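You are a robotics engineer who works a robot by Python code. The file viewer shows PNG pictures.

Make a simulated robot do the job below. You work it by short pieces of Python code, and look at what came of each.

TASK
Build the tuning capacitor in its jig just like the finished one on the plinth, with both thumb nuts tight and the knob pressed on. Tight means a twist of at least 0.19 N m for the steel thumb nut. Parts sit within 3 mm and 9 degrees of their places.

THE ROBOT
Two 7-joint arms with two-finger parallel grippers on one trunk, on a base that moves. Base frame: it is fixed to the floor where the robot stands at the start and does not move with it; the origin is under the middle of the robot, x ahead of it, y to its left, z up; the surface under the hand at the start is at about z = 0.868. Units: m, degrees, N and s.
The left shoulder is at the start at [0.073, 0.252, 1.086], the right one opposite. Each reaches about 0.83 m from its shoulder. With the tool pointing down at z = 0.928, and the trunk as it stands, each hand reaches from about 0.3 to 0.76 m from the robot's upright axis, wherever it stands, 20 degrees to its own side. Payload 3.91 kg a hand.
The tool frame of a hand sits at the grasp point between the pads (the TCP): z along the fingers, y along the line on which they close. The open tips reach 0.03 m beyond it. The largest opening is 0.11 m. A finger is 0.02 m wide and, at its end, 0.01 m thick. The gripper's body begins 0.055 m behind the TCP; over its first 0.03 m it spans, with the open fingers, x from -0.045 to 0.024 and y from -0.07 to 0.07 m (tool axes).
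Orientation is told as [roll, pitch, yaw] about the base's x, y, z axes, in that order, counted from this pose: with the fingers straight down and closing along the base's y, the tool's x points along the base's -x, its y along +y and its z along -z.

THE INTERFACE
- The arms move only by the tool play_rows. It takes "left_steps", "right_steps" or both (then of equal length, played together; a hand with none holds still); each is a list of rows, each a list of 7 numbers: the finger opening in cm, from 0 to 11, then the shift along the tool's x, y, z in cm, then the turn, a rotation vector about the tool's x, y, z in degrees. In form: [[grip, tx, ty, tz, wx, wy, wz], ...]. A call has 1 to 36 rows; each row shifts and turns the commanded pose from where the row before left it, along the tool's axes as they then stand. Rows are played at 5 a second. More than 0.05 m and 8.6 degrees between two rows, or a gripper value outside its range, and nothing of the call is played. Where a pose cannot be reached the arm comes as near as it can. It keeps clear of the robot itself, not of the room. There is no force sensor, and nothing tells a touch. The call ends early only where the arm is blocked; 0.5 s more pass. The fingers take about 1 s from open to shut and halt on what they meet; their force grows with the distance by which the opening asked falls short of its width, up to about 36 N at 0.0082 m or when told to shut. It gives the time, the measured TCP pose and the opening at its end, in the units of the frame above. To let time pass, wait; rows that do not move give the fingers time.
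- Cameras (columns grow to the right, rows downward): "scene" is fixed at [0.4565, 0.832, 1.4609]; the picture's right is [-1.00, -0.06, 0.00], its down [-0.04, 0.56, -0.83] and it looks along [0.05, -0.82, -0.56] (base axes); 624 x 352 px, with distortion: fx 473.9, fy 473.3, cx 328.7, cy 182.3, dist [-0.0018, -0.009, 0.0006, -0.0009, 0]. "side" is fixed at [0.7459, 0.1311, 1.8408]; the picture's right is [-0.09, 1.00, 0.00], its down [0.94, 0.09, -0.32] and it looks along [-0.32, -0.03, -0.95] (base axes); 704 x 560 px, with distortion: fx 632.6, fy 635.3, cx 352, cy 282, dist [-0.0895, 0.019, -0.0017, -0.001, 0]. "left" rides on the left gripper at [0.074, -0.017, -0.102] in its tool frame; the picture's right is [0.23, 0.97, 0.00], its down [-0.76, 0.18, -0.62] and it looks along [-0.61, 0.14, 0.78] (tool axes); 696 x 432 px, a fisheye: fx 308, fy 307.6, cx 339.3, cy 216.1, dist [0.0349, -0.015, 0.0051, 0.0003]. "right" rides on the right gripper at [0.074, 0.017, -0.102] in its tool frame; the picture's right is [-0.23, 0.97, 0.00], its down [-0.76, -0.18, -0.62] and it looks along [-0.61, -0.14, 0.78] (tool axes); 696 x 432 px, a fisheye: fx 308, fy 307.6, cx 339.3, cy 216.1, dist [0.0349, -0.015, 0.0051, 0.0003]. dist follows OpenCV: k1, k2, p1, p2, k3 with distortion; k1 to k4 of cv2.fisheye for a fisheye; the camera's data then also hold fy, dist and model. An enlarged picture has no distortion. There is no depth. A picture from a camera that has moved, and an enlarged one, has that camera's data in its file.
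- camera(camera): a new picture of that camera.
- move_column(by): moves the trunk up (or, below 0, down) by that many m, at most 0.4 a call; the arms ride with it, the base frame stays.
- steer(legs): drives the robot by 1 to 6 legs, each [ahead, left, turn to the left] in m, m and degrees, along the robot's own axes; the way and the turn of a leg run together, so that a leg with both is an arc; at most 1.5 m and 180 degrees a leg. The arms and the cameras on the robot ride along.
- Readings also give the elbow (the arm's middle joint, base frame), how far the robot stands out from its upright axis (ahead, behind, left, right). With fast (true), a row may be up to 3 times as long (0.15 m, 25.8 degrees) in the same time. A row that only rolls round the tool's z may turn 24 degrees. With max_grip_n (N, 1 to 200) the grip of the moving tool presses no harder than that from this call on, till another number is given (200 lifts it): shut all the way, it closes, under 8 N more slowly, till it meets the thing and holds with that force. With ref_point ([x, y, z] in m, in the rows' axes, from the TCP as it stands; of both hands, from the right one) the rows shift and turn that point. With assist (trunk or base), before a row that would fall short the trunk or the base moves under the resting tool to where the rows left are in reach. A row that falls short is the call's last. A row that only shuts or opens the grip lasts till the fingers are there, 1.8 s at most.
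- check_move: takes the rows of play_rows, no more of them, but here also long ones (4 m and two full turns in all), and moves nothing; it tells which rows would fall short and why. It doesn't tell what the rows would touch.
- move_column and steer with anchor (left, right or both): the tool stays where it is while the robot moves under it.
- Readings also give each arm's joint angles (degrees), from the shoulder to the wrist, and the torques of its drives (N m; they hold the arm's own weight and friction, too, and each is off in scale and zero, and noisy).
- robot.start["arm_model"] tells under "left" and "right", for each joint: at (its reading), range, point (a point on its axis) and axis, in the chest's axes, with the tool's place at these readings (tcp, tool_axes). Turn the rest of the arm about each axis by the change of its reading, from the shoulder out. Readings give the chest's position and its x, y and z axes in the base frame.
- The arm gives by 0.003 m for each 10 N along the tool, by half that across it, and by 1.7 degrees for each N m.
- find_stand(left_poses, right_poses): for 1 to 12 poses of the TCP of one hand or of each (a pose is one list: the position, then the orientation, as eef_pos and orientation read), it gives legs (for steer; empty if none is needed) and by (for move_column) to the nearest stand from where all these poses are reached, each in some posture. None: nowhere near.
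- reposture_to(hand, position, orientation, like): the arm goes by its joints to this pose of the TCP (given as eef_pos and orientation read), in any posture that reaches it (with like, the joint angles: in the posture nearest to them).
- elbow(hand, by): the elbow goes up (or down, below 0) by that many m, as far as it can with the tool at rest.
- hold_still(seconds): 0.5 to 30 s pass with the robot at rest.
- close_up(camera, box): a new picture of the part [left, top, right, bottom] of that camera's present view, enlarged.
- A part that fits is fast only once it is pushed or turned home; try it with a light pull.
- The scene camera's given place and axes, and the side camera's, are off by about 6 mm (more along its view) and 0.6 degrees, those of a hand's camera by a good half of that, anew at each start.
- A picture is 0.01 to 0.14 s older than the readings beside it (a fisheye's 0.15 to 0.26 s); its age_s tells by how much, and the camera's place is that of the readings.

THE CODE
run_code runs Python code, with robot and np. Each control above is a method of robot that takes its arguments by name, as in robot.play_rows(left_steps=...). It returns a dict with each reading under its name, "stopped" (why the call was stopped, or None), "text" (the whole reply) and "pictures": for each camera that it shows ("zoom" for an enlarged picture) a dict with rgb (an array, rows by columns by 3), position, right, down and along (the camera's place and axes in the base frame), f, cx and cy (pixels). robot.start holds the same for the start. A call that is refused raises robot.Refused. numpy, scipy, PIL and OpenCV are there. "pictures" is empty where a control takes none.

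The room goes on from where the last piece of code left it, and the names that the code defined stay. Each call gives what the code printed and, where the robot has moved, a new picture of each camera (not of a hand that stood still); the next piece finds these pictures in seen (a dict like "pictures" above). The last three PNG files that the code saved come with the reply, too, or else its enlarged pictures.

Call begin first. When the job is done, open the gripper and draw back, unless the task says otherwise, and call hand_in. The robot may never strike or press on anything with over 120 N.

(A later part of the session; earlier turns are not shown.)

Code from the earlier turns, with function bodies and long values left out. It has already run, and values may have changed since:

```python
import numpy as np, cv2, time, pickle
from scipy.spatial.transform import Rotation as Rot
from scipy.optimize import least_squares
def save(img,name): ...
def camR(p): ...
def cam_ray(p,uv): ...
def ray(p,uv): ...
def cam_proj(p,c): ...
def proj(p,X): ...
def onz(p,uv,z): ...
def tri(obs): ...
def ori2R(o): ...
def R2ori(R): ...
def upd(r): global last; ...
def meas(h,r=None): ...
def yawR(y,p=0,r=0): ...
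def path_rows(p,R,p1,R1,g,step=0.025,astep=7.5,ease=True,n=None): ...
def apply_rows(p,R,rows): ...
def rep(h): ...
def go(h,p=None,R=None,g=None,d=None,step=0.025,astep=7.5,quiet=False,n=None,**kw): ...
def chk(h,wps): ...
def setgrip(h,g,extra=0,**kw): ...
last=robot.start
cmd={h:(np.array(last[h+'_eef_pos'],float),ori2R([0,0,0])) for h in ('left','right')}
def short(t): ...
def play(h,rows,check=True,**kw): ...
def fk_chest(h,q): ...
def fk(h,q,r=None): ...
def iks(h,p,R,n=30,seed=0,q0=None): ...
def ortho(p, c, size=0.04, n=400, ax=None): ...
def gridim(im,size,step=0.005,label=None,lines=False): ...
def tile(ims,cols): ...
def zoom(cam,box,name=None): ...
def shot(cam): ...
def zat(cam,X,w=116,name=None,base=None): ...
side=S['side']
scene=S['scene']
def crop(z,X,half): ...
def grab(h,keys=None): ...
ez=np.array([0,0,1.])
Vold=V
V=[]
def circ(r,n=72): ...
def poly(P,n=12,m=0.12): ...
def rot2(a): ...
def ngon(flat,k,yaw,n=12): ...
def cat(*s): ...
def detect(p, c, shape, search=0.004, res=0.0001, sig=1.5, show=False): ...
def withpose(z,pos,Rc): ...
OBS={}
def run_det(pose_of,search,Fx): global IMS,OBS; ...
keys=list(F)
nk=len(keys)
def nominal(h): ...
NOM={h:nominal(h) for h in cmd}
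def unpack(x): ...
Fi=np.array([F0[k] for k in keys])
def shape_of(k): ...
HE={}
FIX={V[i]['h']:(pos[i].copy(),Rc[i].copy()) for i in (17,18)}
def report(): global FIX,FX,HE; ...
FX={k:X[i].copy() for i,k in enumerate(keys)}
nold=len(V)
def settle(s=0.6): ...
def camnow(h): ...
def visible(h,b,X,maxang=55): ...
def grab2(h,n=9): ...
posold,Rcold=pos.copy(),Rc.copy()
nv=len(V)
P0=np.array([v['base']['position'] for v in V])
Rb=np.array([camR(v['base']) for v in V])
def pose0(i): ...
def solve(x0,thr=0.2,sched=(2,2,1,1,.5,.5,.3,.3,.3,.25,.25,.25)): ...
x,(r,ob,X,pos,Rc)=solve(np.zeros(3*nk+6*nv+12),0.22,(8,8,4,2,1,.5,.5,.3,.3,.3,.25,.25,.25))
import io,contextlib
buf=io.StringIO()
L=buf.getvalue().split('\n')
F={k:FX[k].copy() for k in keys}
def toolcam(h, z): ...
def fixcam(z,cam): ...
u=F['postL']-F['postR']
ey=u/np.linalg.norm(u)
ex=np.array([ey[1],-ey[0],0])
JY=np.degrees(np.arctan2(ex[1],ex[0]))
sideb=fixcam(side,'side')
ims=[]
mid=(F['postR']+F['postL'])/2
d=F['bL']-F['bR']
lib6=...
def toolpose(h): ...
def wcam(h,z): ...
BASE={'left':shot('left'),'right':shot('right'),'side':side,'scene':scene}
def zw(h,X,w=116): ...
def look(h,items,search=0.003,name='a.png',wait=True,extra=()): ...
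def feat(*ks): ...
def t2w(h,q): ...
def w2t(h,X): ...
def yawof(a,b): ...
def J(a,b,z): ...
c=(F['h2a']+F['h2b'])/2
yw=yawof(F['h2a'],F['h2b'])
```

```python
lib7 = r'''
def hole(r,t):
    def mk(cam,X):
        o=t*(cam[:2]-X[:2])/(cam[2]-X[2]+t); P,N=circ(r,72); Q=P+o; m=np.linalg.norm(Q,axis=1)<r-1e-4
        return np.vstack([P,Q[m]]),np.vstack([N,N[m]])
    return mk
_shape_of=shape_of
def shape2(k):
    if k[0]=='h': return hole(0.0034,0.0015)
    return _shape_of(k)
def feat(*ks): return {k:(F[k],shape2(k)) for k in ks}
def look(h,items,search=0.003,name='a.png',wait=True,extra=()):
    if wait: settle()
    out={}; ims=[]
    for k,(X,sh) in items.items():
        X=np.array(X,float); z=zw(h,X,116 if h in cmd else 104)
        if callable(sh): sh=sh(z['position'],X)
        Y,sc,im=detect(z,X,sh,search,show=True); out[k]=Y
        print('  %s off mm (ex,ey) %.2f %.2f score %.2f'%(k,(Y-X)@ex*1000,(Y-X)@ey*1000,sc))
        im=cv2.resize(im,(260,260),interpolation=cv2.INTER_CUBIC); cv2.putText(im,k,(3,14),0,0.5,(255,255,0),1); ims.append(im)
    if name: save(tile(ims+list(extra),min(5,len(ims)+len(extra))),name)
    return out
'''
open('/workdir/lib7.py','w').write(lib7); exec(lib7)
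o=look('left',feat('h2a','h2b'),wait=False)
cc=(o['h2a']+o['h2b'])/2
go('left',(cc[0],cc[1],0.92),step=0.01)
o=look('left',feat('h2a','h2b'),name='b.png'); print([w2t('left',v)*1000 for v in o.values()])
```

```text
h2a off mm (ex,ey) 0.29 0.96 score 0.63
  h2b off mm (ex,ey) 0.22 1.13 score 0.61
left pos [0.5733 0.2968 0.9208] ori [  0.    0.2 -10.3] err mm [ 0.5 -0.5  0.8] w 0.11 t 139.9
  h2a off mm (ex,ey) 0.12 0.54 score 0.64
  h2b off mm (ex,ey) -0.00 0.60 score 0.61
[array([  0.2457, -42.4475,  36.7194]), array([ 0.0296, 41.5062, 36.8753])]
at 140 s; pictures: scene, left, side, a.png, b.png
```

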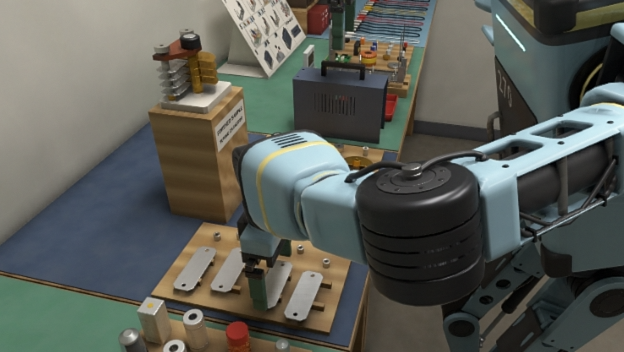

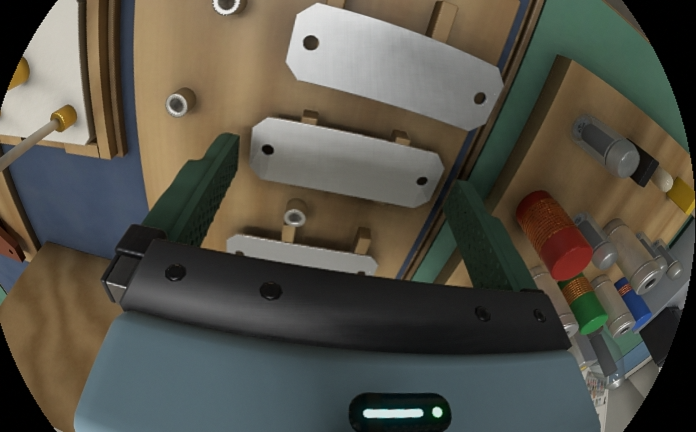

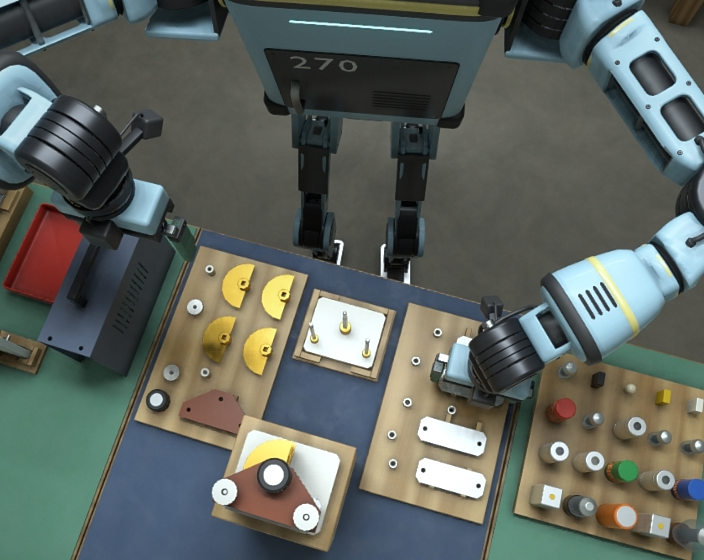

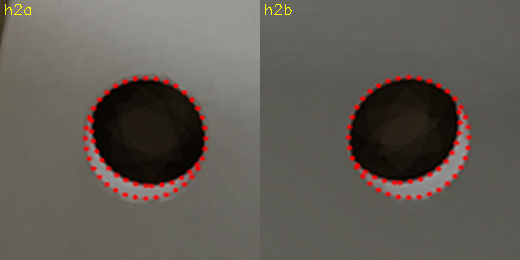

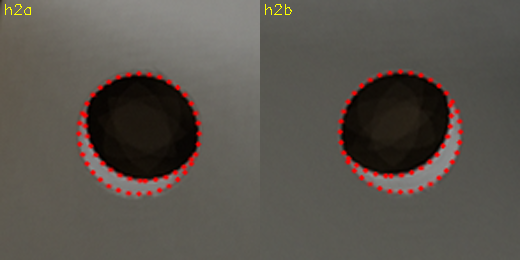

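```python
go('left',(cc[0]-0.0003*ey[0],cc[1]-0.0003*ey[1],0.9078),step=0.005)
o=look('left',feat('h2a','h2b'),name=None); print([w2t('left',v)*1000 for v in o.values()])
setgrip('left',0,extra=2,max_grip_n=15)
o=look('left',feat('h2a','h2b'),name=None); HT=[w2t('left',v) for v in o.values()]; print([v*1000 for v in HT])
go('left',d=(0,0,0.03),step=0.01)
o=look('left',{k:(t2w('left',q),shape2('h')) for k,q in zip('ab',HT)}); HT=[w2t('left',v) for v in o.values()]; print([v*1000 for v in HT], np.linalg.norm(HT[0]-HT[1]))
```

```text
left pos [0.5714 0.2973 0.9091] ori [  0.    0.2 -10.3] err mm [-1.3  0.3  1.3] w 0.11 t 141.6
  h2a off mm (ex,ey) 0.46 0.30 score 0.62
  h2b off mm (ex,ey) 0.35 -0.21 score 0.59
[array([ -0.0732, -42.3982,  24.5188]), array([-0.3005, 41.0005, 24.6747])]
left width 0.1015
  h2a off mm (ex,ey) 0.13 0.90 score 0.61
  h2b off mm (ex,ey) -0.49 0.22 score 0.57
[array([  0.2493, -41.7927,  24.5193]), array([ 0.539 , 41.4371, 24.6761])]
left pos [0.5721 0.2957 0.9381] ori [  0.    0.2 -10.3] err mm [-0.6 -1.3  0.3] w 0.1015 t 145.5
  a off mm (ex,ey) 0.01 -0.03 score 0.30
  b off mm (ex,ey) 0.05 -0.00 score 0.44
[array([  0.2863, -41.8265,  24.5189]), array([ 0.5296, 41.4328, 24.6751])] 0.08325976656539151
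at 146 s; pictures: scene, left, side, a.png
```

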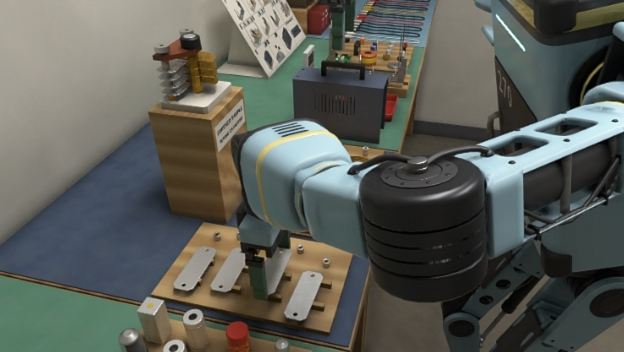

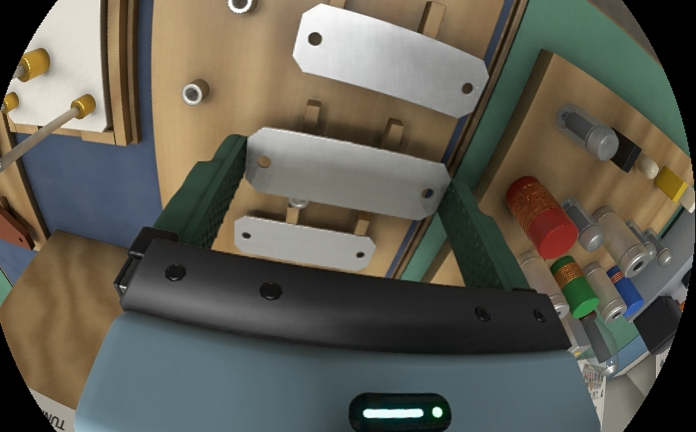

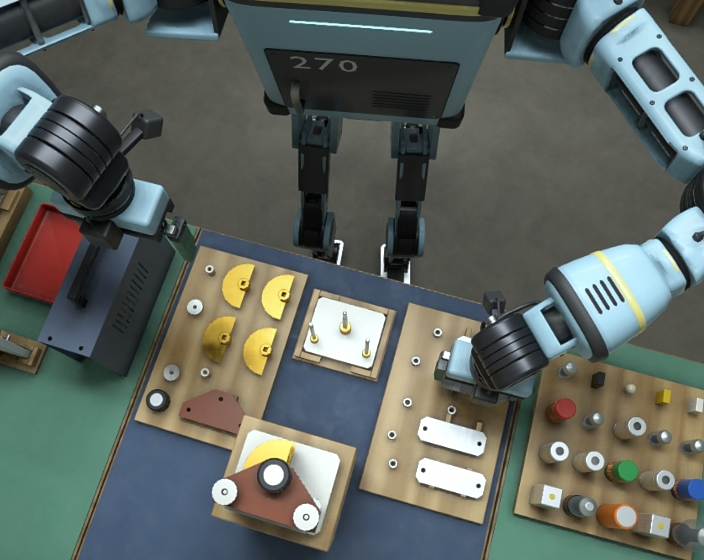

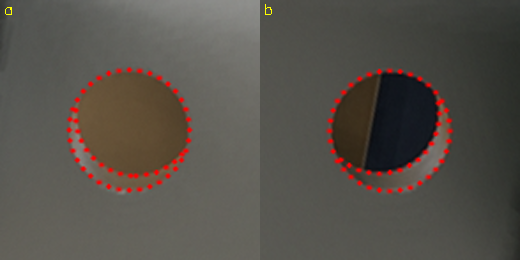

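```python
lib8 = r'''
def locate(h,items,search=0.003,name='a.png',wait=True,minscore=0.2,extra=()):
    # true tool pose from rays to mapped features
    if wait: settle()
    p0,R0_=toolpose(h); pm=meas(h)[0]; t,Rm=HE[h]; rays=[]; ims=[]
    for k,(X,sh) in items.items():
        X=np.array(X,float); z=zw(h,X)
        if callable(sh): sh=sh(z['position'],X)
        Y,sc,im=detect(z,X,sh,search,show=True)
        im=cv2.resize(im,(220,220),interpolation=cv2.INTER_CUBIC); cv2.putText(im,'%s %.2f'%(k,sc),(3,14),0,0.5,(255,255,0),1); ims.append(im)
        d=R0_.T@(Y-z['position'])
        if sc>minscore: rays.append((k,X,d/np.linalg.norm(d)))
    def f(x,full=False):
        R=Rot.from_rotvec(np.radians(x[3:])).as_matrix()@R0_; p=p0+x[:3]/1000; c=p+R@t; o=[]
        for k,X,d in rays:
            dw=R@d; e=X-c; o.append((e-dw*(dw@e))*1000)
        if full: return p,R,o
        return np.concatenate([np.ravel(o)/0.12,x[:3]/0.8,(p-pm)*1000/0.65,x[3:]/0.06])
    s=least_squares(f,np.zeros(6)); p,R,o=f(s.x,True); e=p-p0
    print('  true-cmd (ex,ey,z) %.2f %.2f %.2f | res'%(e@ex*1000,e@ey*1000,e[2]*1000),{k:round(float(np.linalg.norm(r)),2) for (k,_,_),r in zip(rays,o)})
    if name: save(tile(ims+list(extra),min(6,len(ims)+len(extra))),name)
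    return p,R
def rescale(h,HT,D=0.084):
    t=HE[h][0]; s=D/np.linalg.norm(HT[0]-HT[1]); return [t+(q-t)*s for q in HT]
def gap(p,R,HT,targets):
    E=[T-(p+R@q) for q,T in zip(HT,targets)]
    print('  target-part (ex,ey,z):',[np.round([e@ex*1000,e@ey*1000,e[2]*1000],2) for e in E]); return E
'''
open('/workdir/lib8.py','w').write(lib8); exec(lib8)
HT=rescale('left',HT); print([v*1000 for v in HT])
hc=(HT[0]+HT[1])/2; dyaw=np.degrees(np.arctan2(HT[1][0]-HT[0][0],HT[1][1]-HT[0][1])); print('plate yaw in hand',dyaw)
Rj=yawR(JY-dyaw); print(yawof(Rj@HT[0],Rj@HT[1]),JY)
go('left',(cc[0],cc[1],1.06))
go('left',J(0,0,1.035)-Rj@hc,Rj)
p,R=locate('left',feat('postR','postL','shaft')); E=gap(p,R,HT,[F['postR'],F['postL']])
```

```text
[array([ -0.3813, -41.994 ,  25.6504]), array([-0.1358, 42.0055, 25.808 ])]
plate yaw in hand 0.16744428605946138
-10.600569458792116 -10.600569458792117
left pos [0.5707 0.2992 1.0605] ori [  0.    0.1 -10.3] err mm [-2.1  1.9  0.5] w 0.1015 t 147.8
left pos [0.5274 0.0907 1.0622] ori [ -0.3   0.  -10.8] err mm [-0.9  1.7  1.5] w 0.1015 t 150.4
  true-cmd (ex,ey,z) -0.77 0.87 0.84 | res {'postR': 0.1, 'postL': 0.21, 'shaft': 0.28}
  target-part (ex,ey,z): [array([  0.81,  -0.73, -59.66]), array([  0.72,  -0.73, -59.07])]
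at 151 s; pictures: scene, left, side, a.png
```

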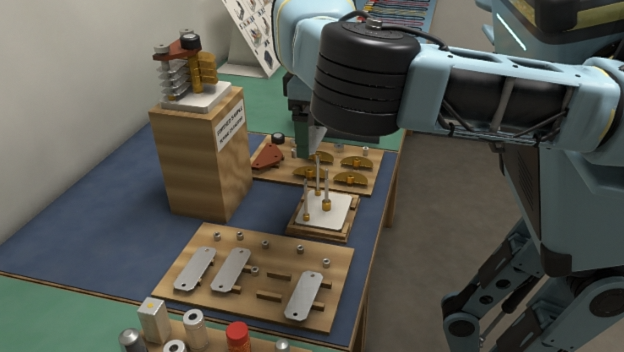

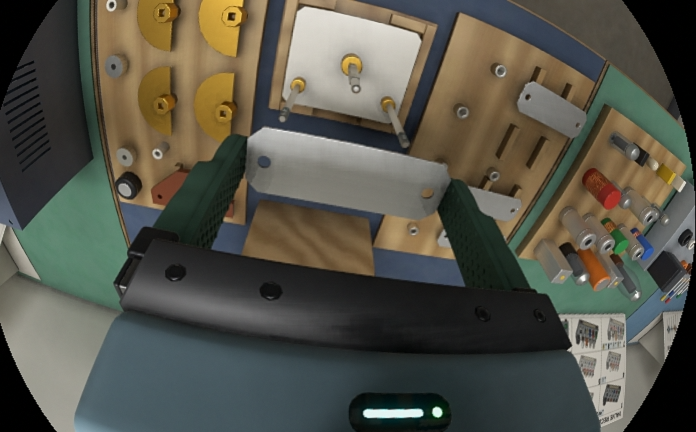

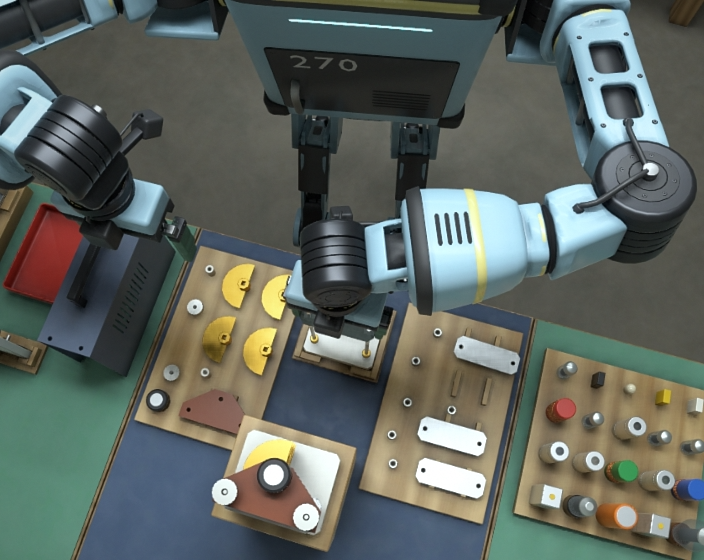

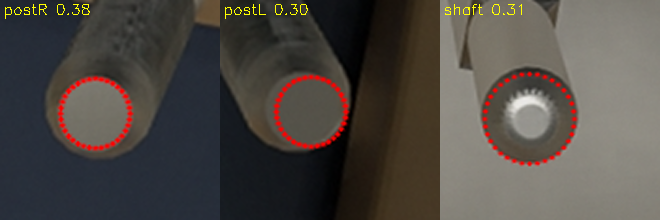

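```python
def zt(h,X,p,R,w=116):
    t,Rm=HE[h]; return withpose(zw(h,X,w),p+R@t,R@Rm)
ims=[]
for nm,c,rr in [('cR',J(0,-0.042,0.895),0.0058),('cL',J(0,0.042,0.895),0.0058),('cS',J(-0.029,0,0.902),0.0088)]:
    z=zt('left',c,p,R); Y,sc,im=detect(z,c,circ(rr),0.003,show=True)
    d=Y-z['position']; s=np.linalg.norm((c-z['position'])[:2])/np.linalg.norm(d[:2]); print(nm,(Y-c)@ex*1000,(Y-c)@ey*1000,'z if on axis',(z['position']+d*s)[2])
    ims.append(im)
z=zt('left',J(-0.029,0,0.94),p,R,200)
ims.append(gridim(ortho(z,J(0,0,0.93),0.12,600,(ey,-ez)),0.12,0.01,lines=True))
save(tile(ims,2),'b.png')
def toward(h,E,dz,step=0.005):
    e=np.mean(E,0); go(h,d=(e[0],e[1],dz),step=step,quiet=True)
toward('left',E,-0.044,0.012)
p,R=locate('left',feat('shaft')); E=gap(p,R,HT,[F['postR'],F['postL']])
toward('left',E,np.mean(E,0)[2]+0.0045)
p,R=locate('left',feat('shaft')); E=gap(p,R,HT,[F['postR'],F['postL']])
save(zw('left',J(0,0,0.975),260)['rgb'],'c.png')
```

```text
cR -0.1437846208913099 -0.5109949583310086 z if on axis 0.8949888971817571
cL 0.0979482081579158 -0.0004090783018657276 z if on axis 0.8952040807021584
cS -0.3030832090572295 -0.3752881085173729 z if on axis 0.8998156708471012
  true-cmd (ex,ey,z) -0.52 0.03 0.96 | res {'shaft': 0.05}
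  target-part (ex,ey,z): [array([ -0.15,   0.83, -15.78]), array([ -0.35,   0.83, -15.2 ])]
  true-cmd (ex,ey,z) -0.49 0.07 1.22 | res {'shaft': 0.03}
  target-part (ex,ey,z): [array([ 0.  , -0.03, -5.05]), array([-0.04, -0.03, -4.47])]
at 155 s; pictures: scene, left, side, b.png, a.png, c.png
```

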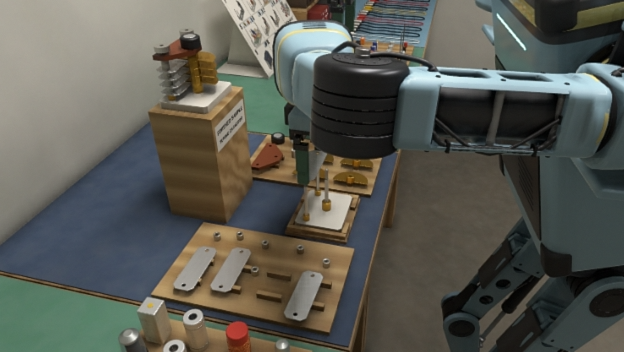

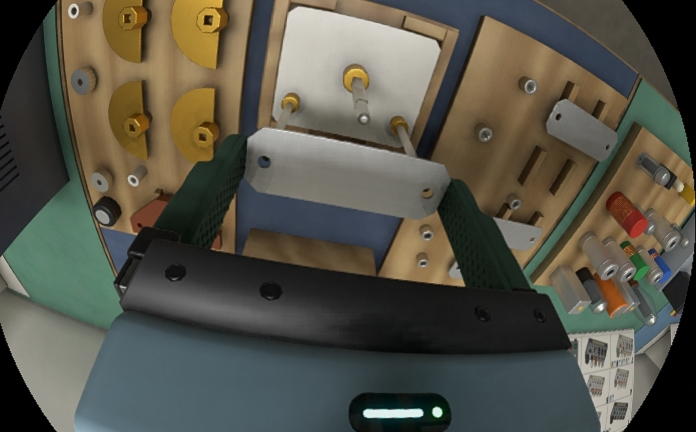

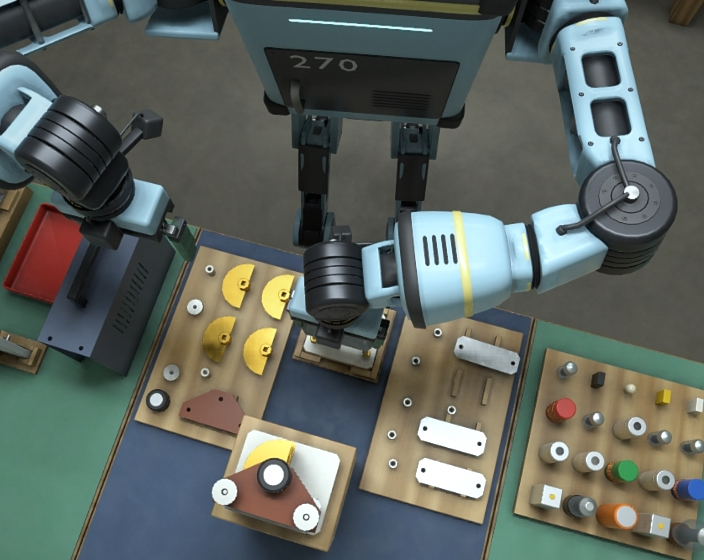

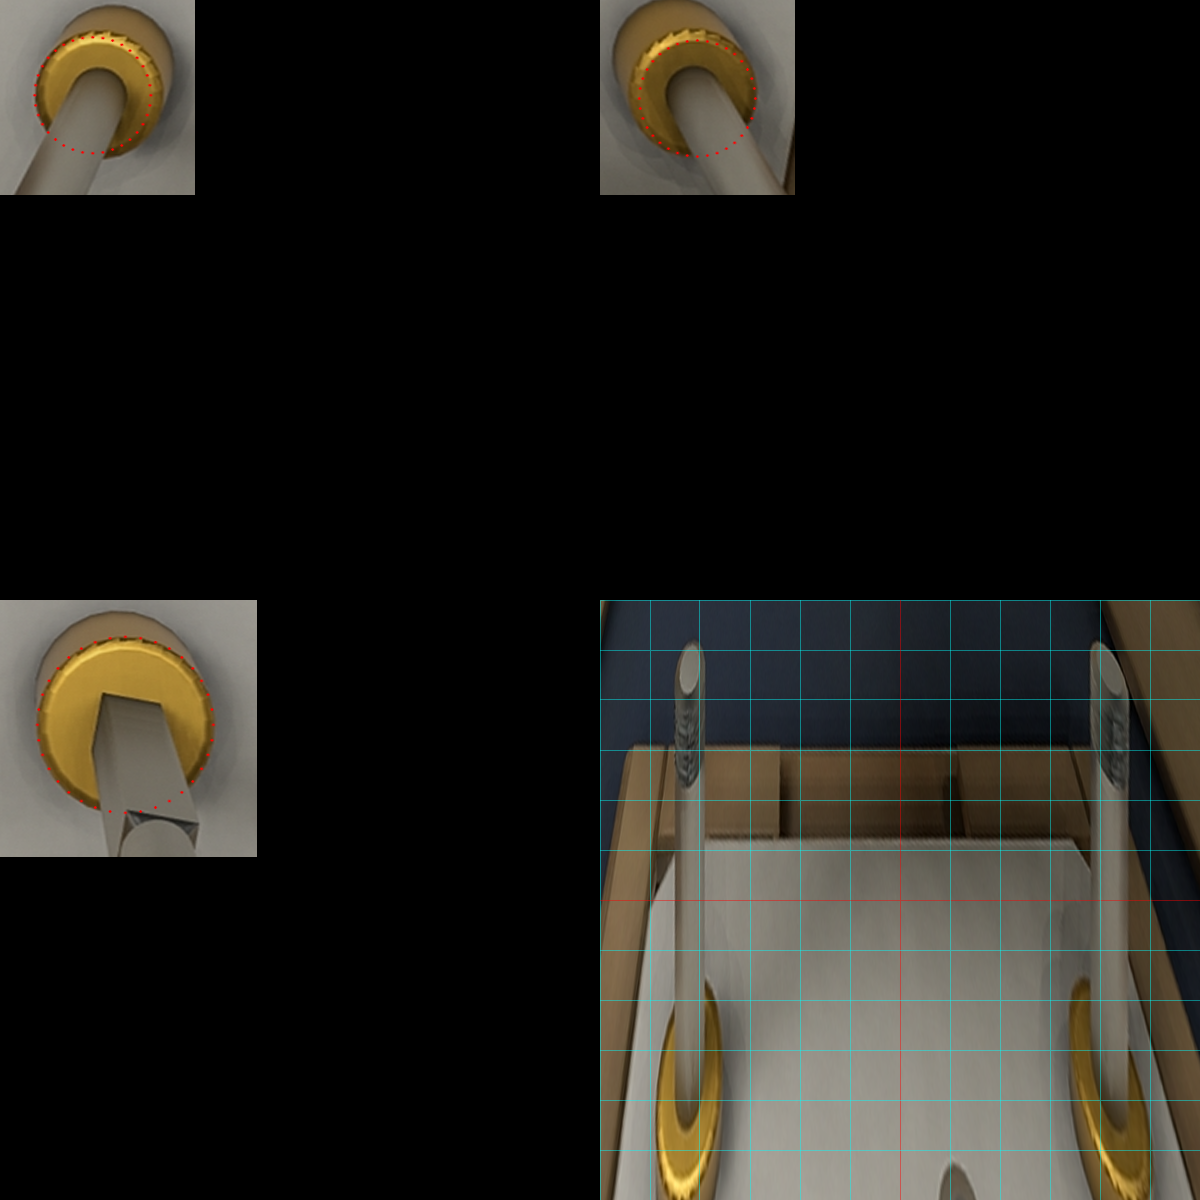

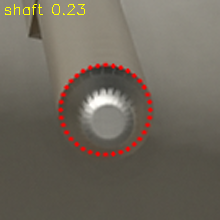

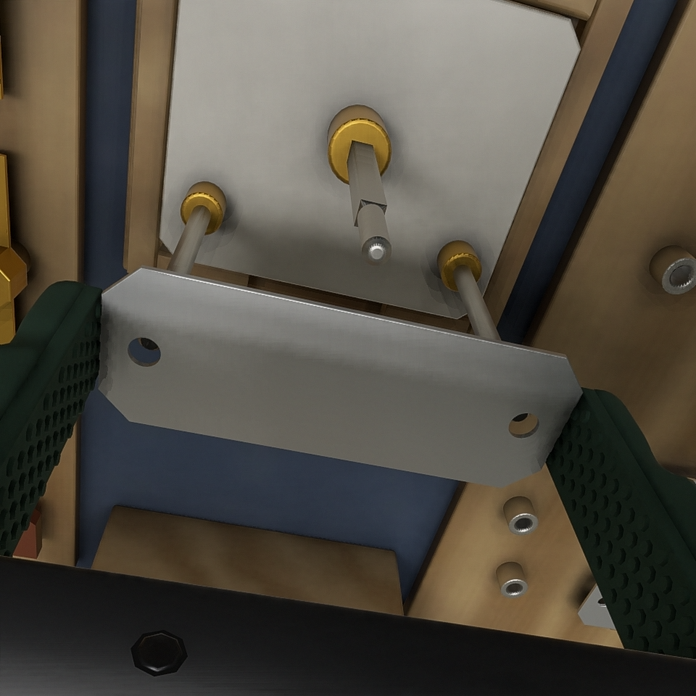

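```python
toward('left',E,-0.009,0.002)
p,R=locate('left',feat('shaft','postR','postL')); E=gap(p,R,HT,[F['postR'],F['postL']])
save(zw('left',J(0,0,0.975),260)['rgb'],'c.png'); print(last['left_joint torques'])
```

```text
true-cmd (ex,ey,z) -0.47 -0.45 1.02 | res {'shaft': 0.15, 'postR': 0.11, 'postL': 0.07}
  target-part (ex,ey,z): [array([0.09, 0.52, 4.16]), array([-0.12,  0.52,  4.74])]
[19.2, 0.76, 7.85, -0.79, 0.03, -0.15, 0.08]
at 157 s; pictures: scene, left, side, a.png, c.png
```

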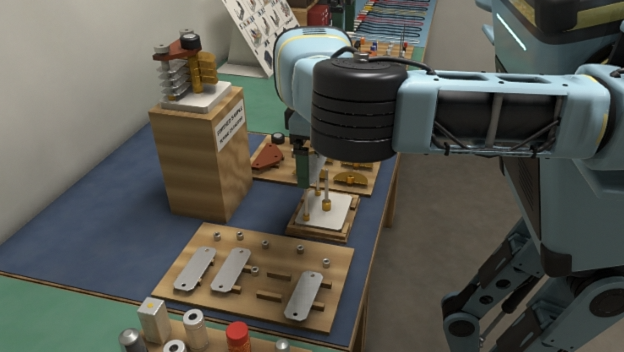

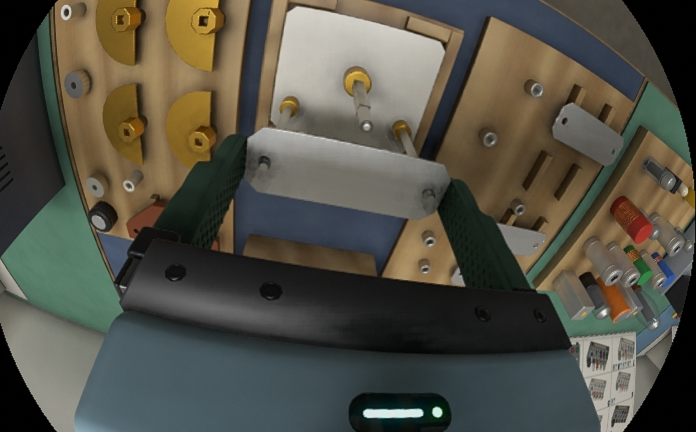

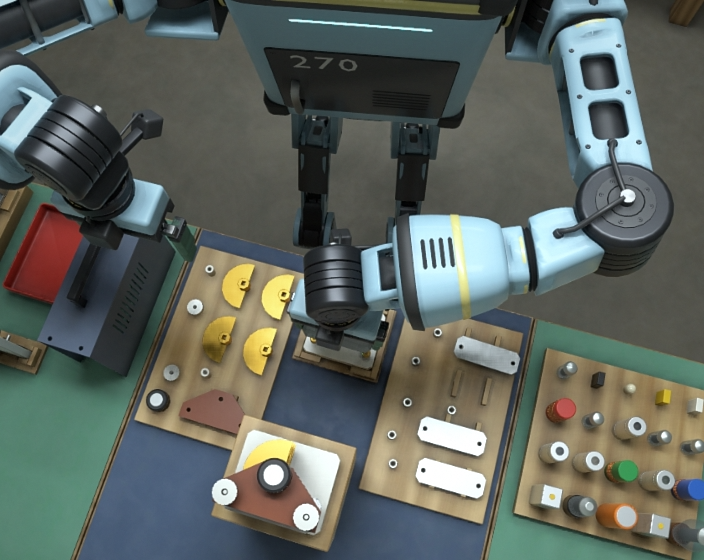

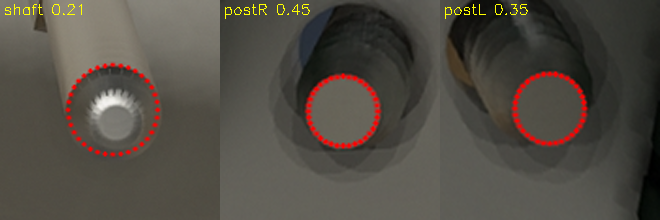

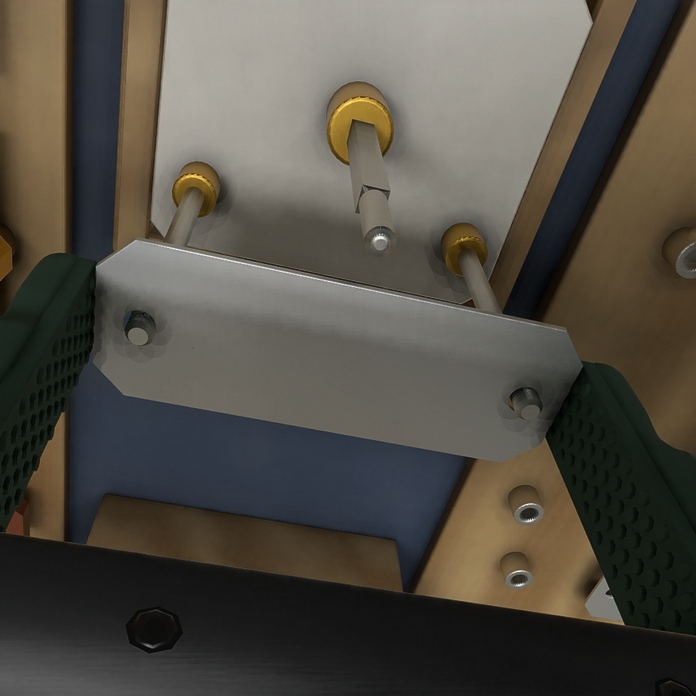

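```python
toward('left',E,-0.035,0.006)
p,R=locate('left',feat('shaft','postR','postL')); E=gap(p,R,HT,[F['postR'],F['postL']])
toward('left',E,0.9245-p[2],0.005)
settle(); rep('left'); print(last['left_joint torques'])
save(zw('left',J(0,0,0.91),300)['rgb'],'c.png'); save(zw('scene',J(0,0,0.94),130)['rgb'],'b.png')
```

```text
true-cmd (ex,ey,z) -0.61 -0.38 0.77 | res {'shaft': 0.14, 'postR': 0.05, 'postL': 0.13}
  target-part (ex,ey,z): [array([ 0.22, -0.08, 39.41]), array([ 0.05, -0.07, 39.98])]
left pos [0.529  0.0898 0.9248] ori [  0.1   0.1 -10.9] err mm [0.  0.5 1.1] w 0.1015 t 162.5
[19.28, 0.05, 7.46, -0.14, 0.05, -0.12, 0.05]
at 163 s; pictures: scene, left, side, a.png, c.png, b.png
```

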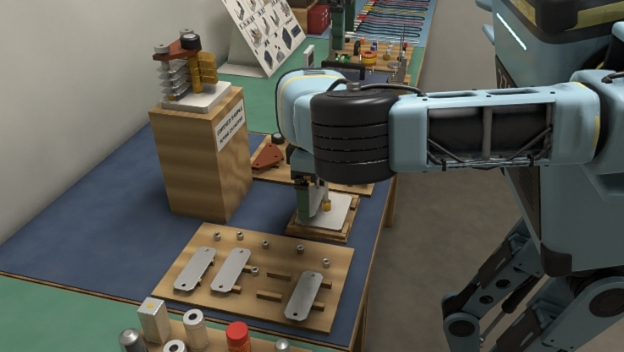

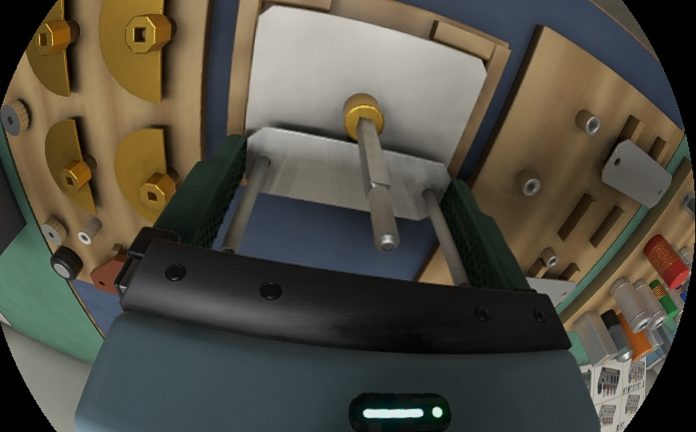

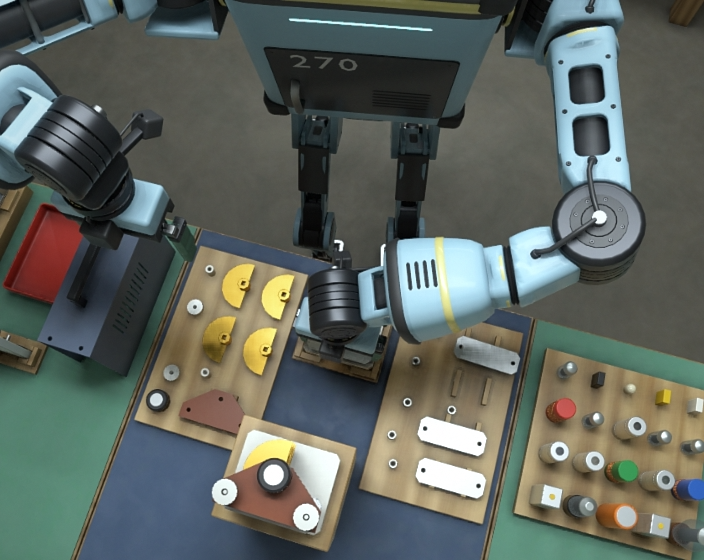

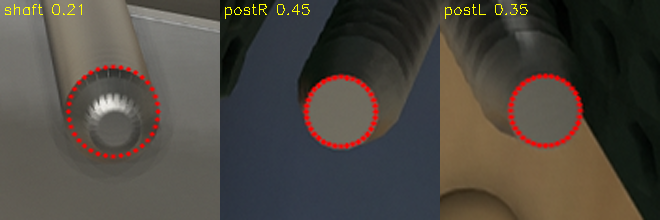

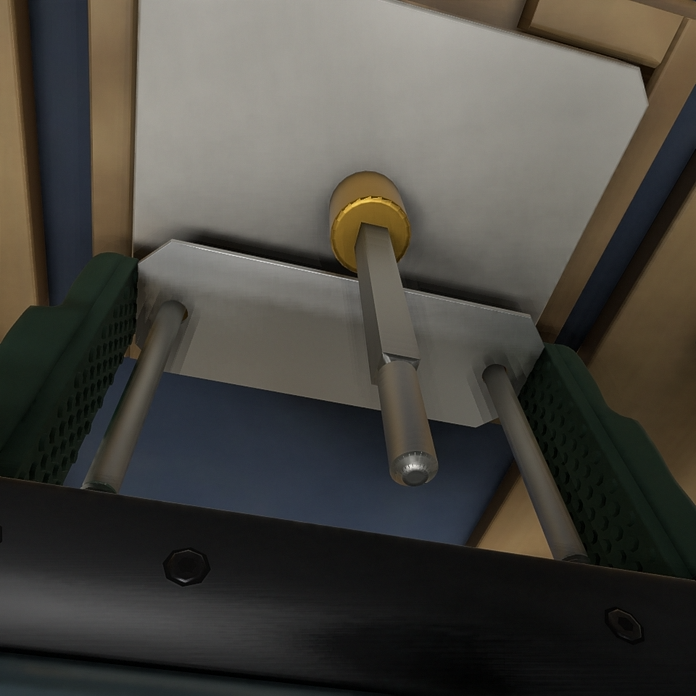

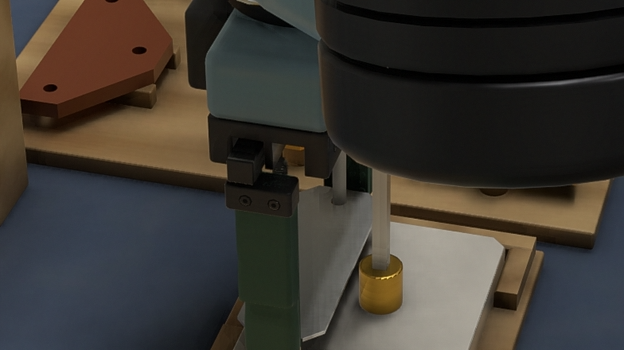

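```python
setgrip('left',11,extra=1)
go('left',d=(0,0,0.11),step=0.02)
p,R=locate('left',feat('shaft','postR','postL'))
z=zt('left',J(0,0,0.8965),p,R,230); save(gridim(ortho(z,J(0,0,0.8965),0.12,600,(ey,ex)),0.12,0.01,lines=True),'b.png')
k='s2'
go('left',(F[k][0],F[k][1],1.035),yawR(JY),g=3.2)
go('left',(F[k][0],F[k][1],0.922),step=0.02)
o=look('left',feat(k),name='c.png'); print(w2t('left',o[k])*1000)
```

```text
left width 0.11
left pos [0.5285 0.0898 1.0345] ori [  0.1   0.  -10.9] err mm [-0.5  0.5  0.8] w 0.11 t 165.2
  true-cmd (ex,ey,z) -0.74 -0.07 1.03 | res {'shaft': 0.16, 'postR': 0.09, 'postL': 0.09}
left pos [0.5387 0.207  1.0358] ori [  0.2  -0.1 -10.6] err mm [-0.5 -1.   0.8] w 0.0733 t 167.8
left pos [0.5392 0.2081 0.9228] ori [  0.2   0.  -10.6] err mm [-0.   0.1  0.8] w 0.0336 t 170.0
  s2 off mm (ex,ey) 0.79 0.18 score 0.35
[-0.7946  0.1111 40.3075]
at 171 s; pictures: scene, left, side, a.png, b.png, c.png
```

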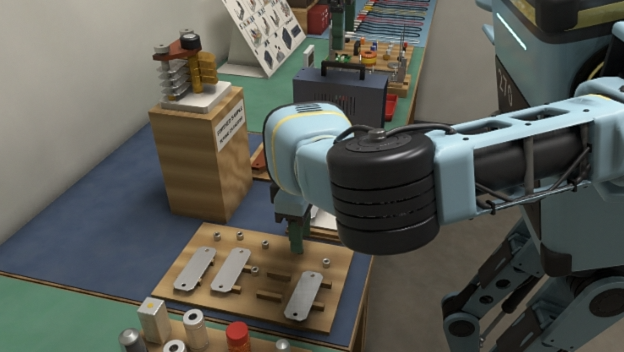

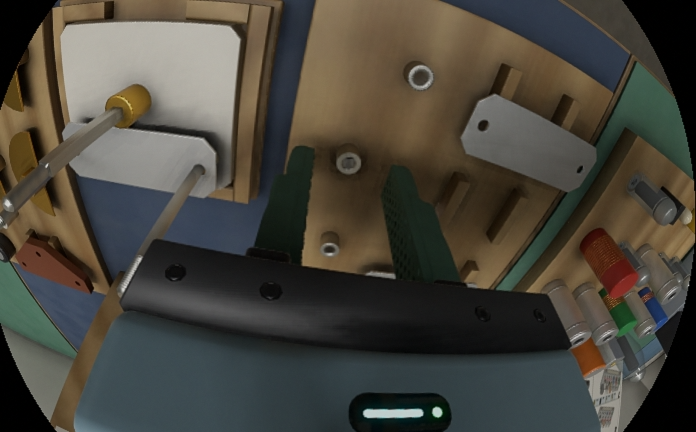

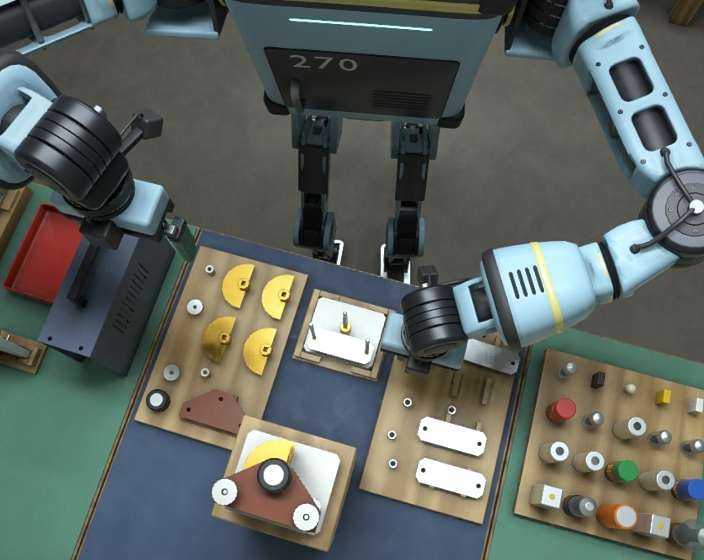

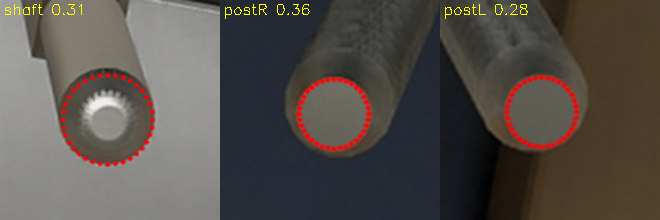

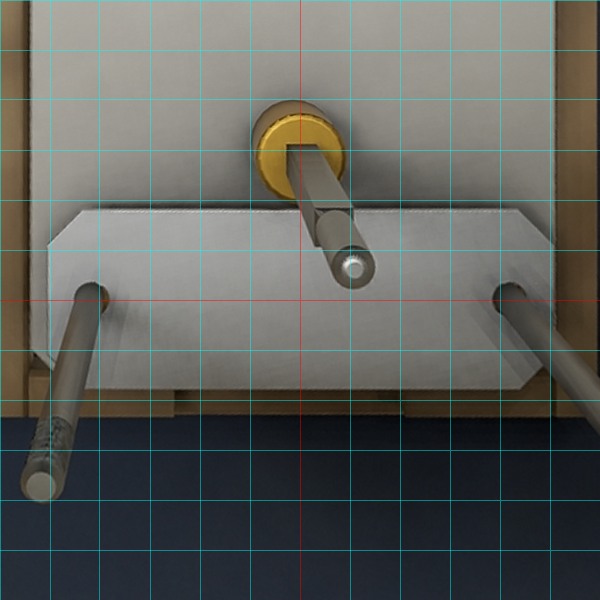

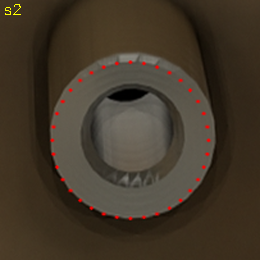

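```python
z=zw('left',F[k]); Xc=o[k]
for rr in np.arange(0.0030,0.0068,0.0002):
    Y,sc=detect(z,Xc,circ(rr),0.001); print('%.1f %.2f'%(rr*1000,sc),np.round((Y-Xc)[:2]*1000,2),end=' | ')
save(gridim(ortho(z,Xc,0.02,600),0.02,0.001),'a.png')
```

```text
3.0 0.00 [-1.   0.1] | 3.2 0.37 [-0.81  0.01] | 3.4 0.34 [-0.91  0.59] | 3.6 0.32 [-0.63  0.71] | 3.8 0.33 [-0.1   0.11] | 4.0 0.38 [-0.29  0.18] | 4.2 0.32 [-0.29  0.19] | 4.4 0.21 [0.38 0.17] | 4.6 0.00 [ 1. -1.] | 4.8 0.00 [ 1.  -0.9] | 5.0 0.00 [0.9 1. ] | 5.2 0.00 [1.  0.5] | 5.4 0.25 [ 0.52 -0.74] | 5.6 0.23 [ 0.42 -0.43] | 5.8 0.25 [-0.11 -0.53] | 6.0 0.30 [-0.  -0.2] | 6.2 0.39 [-0.04  0.14] | 6.4 0.58 [-0.34  0.18] | 6.6 0.50 [-0.45  0.19] |
at 171 s; pictures: a.png
```

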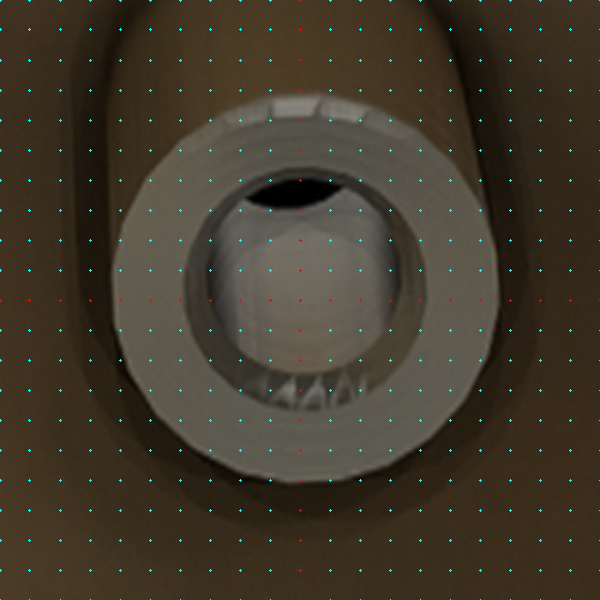

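```python
SP=cat(circ(0.00645),circ(0.00405))
def shape2(k):
    if k[0]=='h': return hole(0.0034,0.0015)
    if k[0] in 'sl' and k!='shaft': return SP
    return _shape_of(k)
h='left'
go(h,(F[k][0],F[k][1],0.9012),step=0.007)
p,R=locate(h,feat(k,'s1'),name='a.png')
q=R.T@(F[k]-p); print('spacer in tool',q*1000)
setgrip(h,0,extra=2,max_grip_n=12)
go(h,d=(0,0,0.03),step=0.01)
o=look(h,{'held':(t2w(h,q),SP)},name='b.png'); q=w2t(h,o['held']); print(q*1000)
save(zw(h,t2w(h,q),200)['rgb'],'c.png')
```

```text
left pos [0.5383 0.209  0.9026] ori [  0.2   0.  -10.6] err mm [-0.9  1.   1.4] w 0.032 t 171.8
  true-cmd (ex,ey,z) 0.02 0.37 0.01 | res {'s2': 0.13, 's1': 0.16}
spacer in tool [ 0.0172 -0.4036 19.5195]
left width 0.0121
left pos [0.54   0.2079 0.9311] ori [  0.1   0.  -10.6] err mm [ 0.8 -0.1 -0.1] w 0.0121 t 176.0
  held off mm (ex,ey) 0.16 0.23 score 0.33
[-0.1475 -0.1764 19.5199]
at 177 s; pictures: scene, left, side, a.png, b.png, c.png
```

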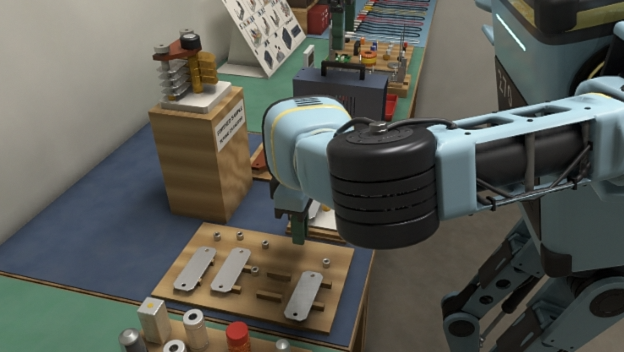

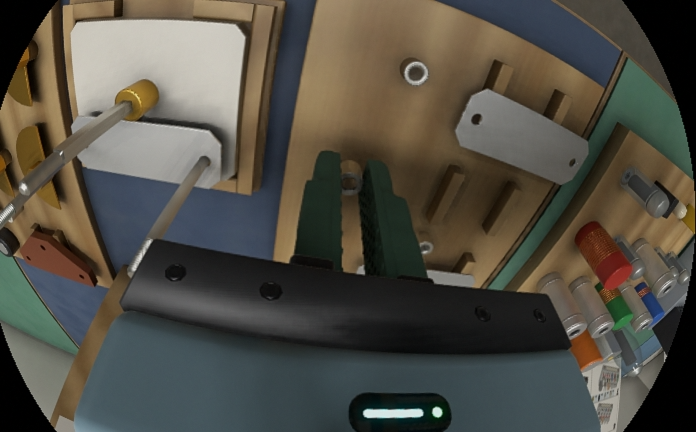

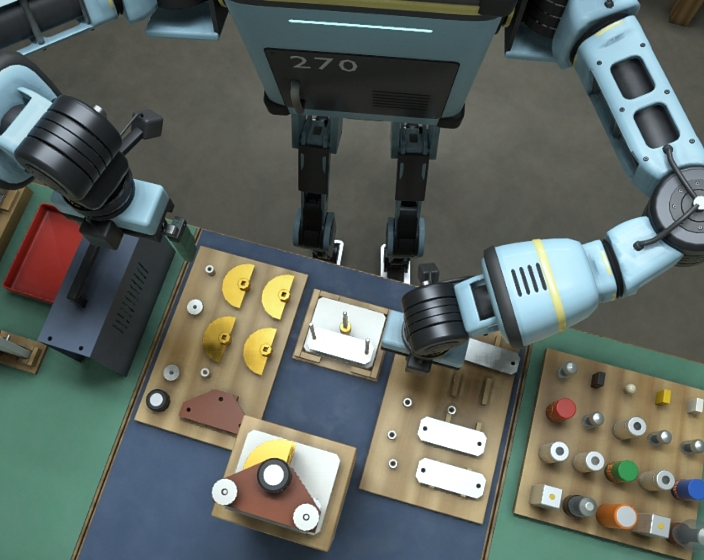

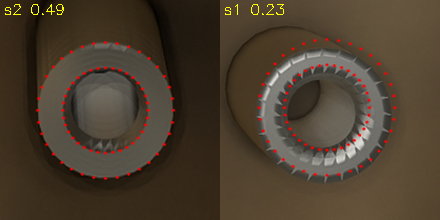

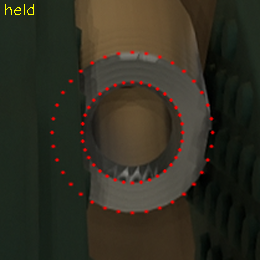

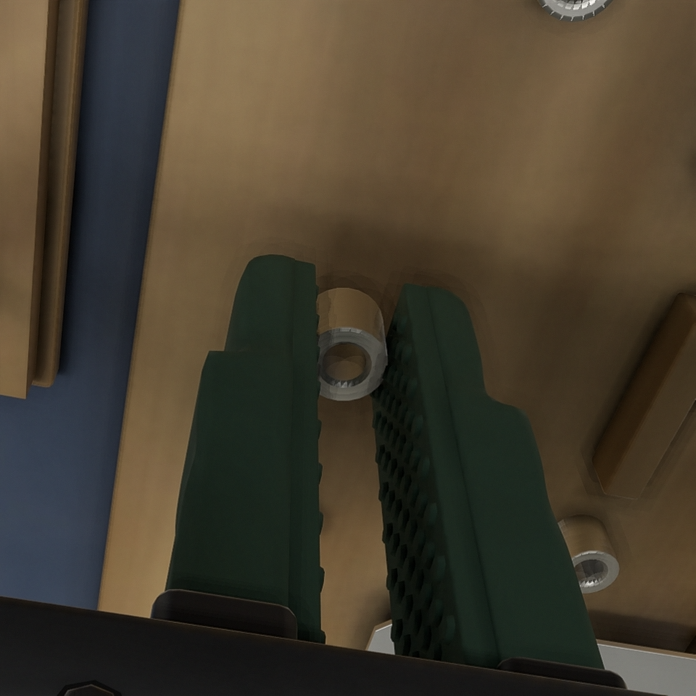

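```python
q=np.array([-0.0006,0,0.0203]); Rj=yawR(JY); L=0.0125
def align(h,qb,tgt,refs,R_,gaps=(0.018,0.003),tol=0.0003,first=True):
    # qb: entry point of the part in tool frame; tgt: tip of the post
    if first: go(h,tgt+[0,0,gaps[0]]-R_@qb,R_,step=0.012,quiet=True)
    p,R=locate(h,feat(*refs),minscore=0.18); E=gap(p,R,[qb],[tgt])
    toward(h,E,E[0][2]+gaps[1],0.005)
    for it in range(3):
        p,R=locate(h,feat(*refs),minscore=0.18); E=gap(p,R,[qb],[tgt])
        if np.hypot(*E[0][:2])<tol: break
        toward(h,E,-0.0004)
    return p,R,E
go(h,(F[k][0],F[k][1],1.045))
qb=q+[0,0,L]
go(h,F['postR']+[0,0,0.035]-Rj@qb,Rj)
p,R,E=align(h,qb,F['postR'],('shaft','postL'),Rj)
save(zw(h,t2w(h,q),130)['rgb'],'c.png'); save(zw('scene',F['postR'],104)['rgb'],'b.png')
```

```text
left pos [0.538  0.2071 1.0456] ori [  0.1   0.  -10.6] err mm [-1.2 -0.9  0.6] w 0.0121 t 178.4
left pos [0.5182 0.0465 1.046 ] ori [  0.1   0.  -10.6] err mm [-2.  -1.2  1.7] w 0.0121 t 180.7
  true-cmd (ex,ey,z) -0.53 -0.34 0.09 | res {'shaft': 0.04, 'postL': 0.03}
  target-part (ex,ey,z): [array([  0.53,   0.28, -18.09])]
  true-cmd (ex,ey,z) -0.28 -0.48 0.52 | res {'shaft': 0.09, 'postL': 0.05}
  target-part (ex,ey,z): [array([-0.25,  0.14, -3.43])]
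at 184 s; pictures: scene, left, side, a.png, c.png, b.png
```

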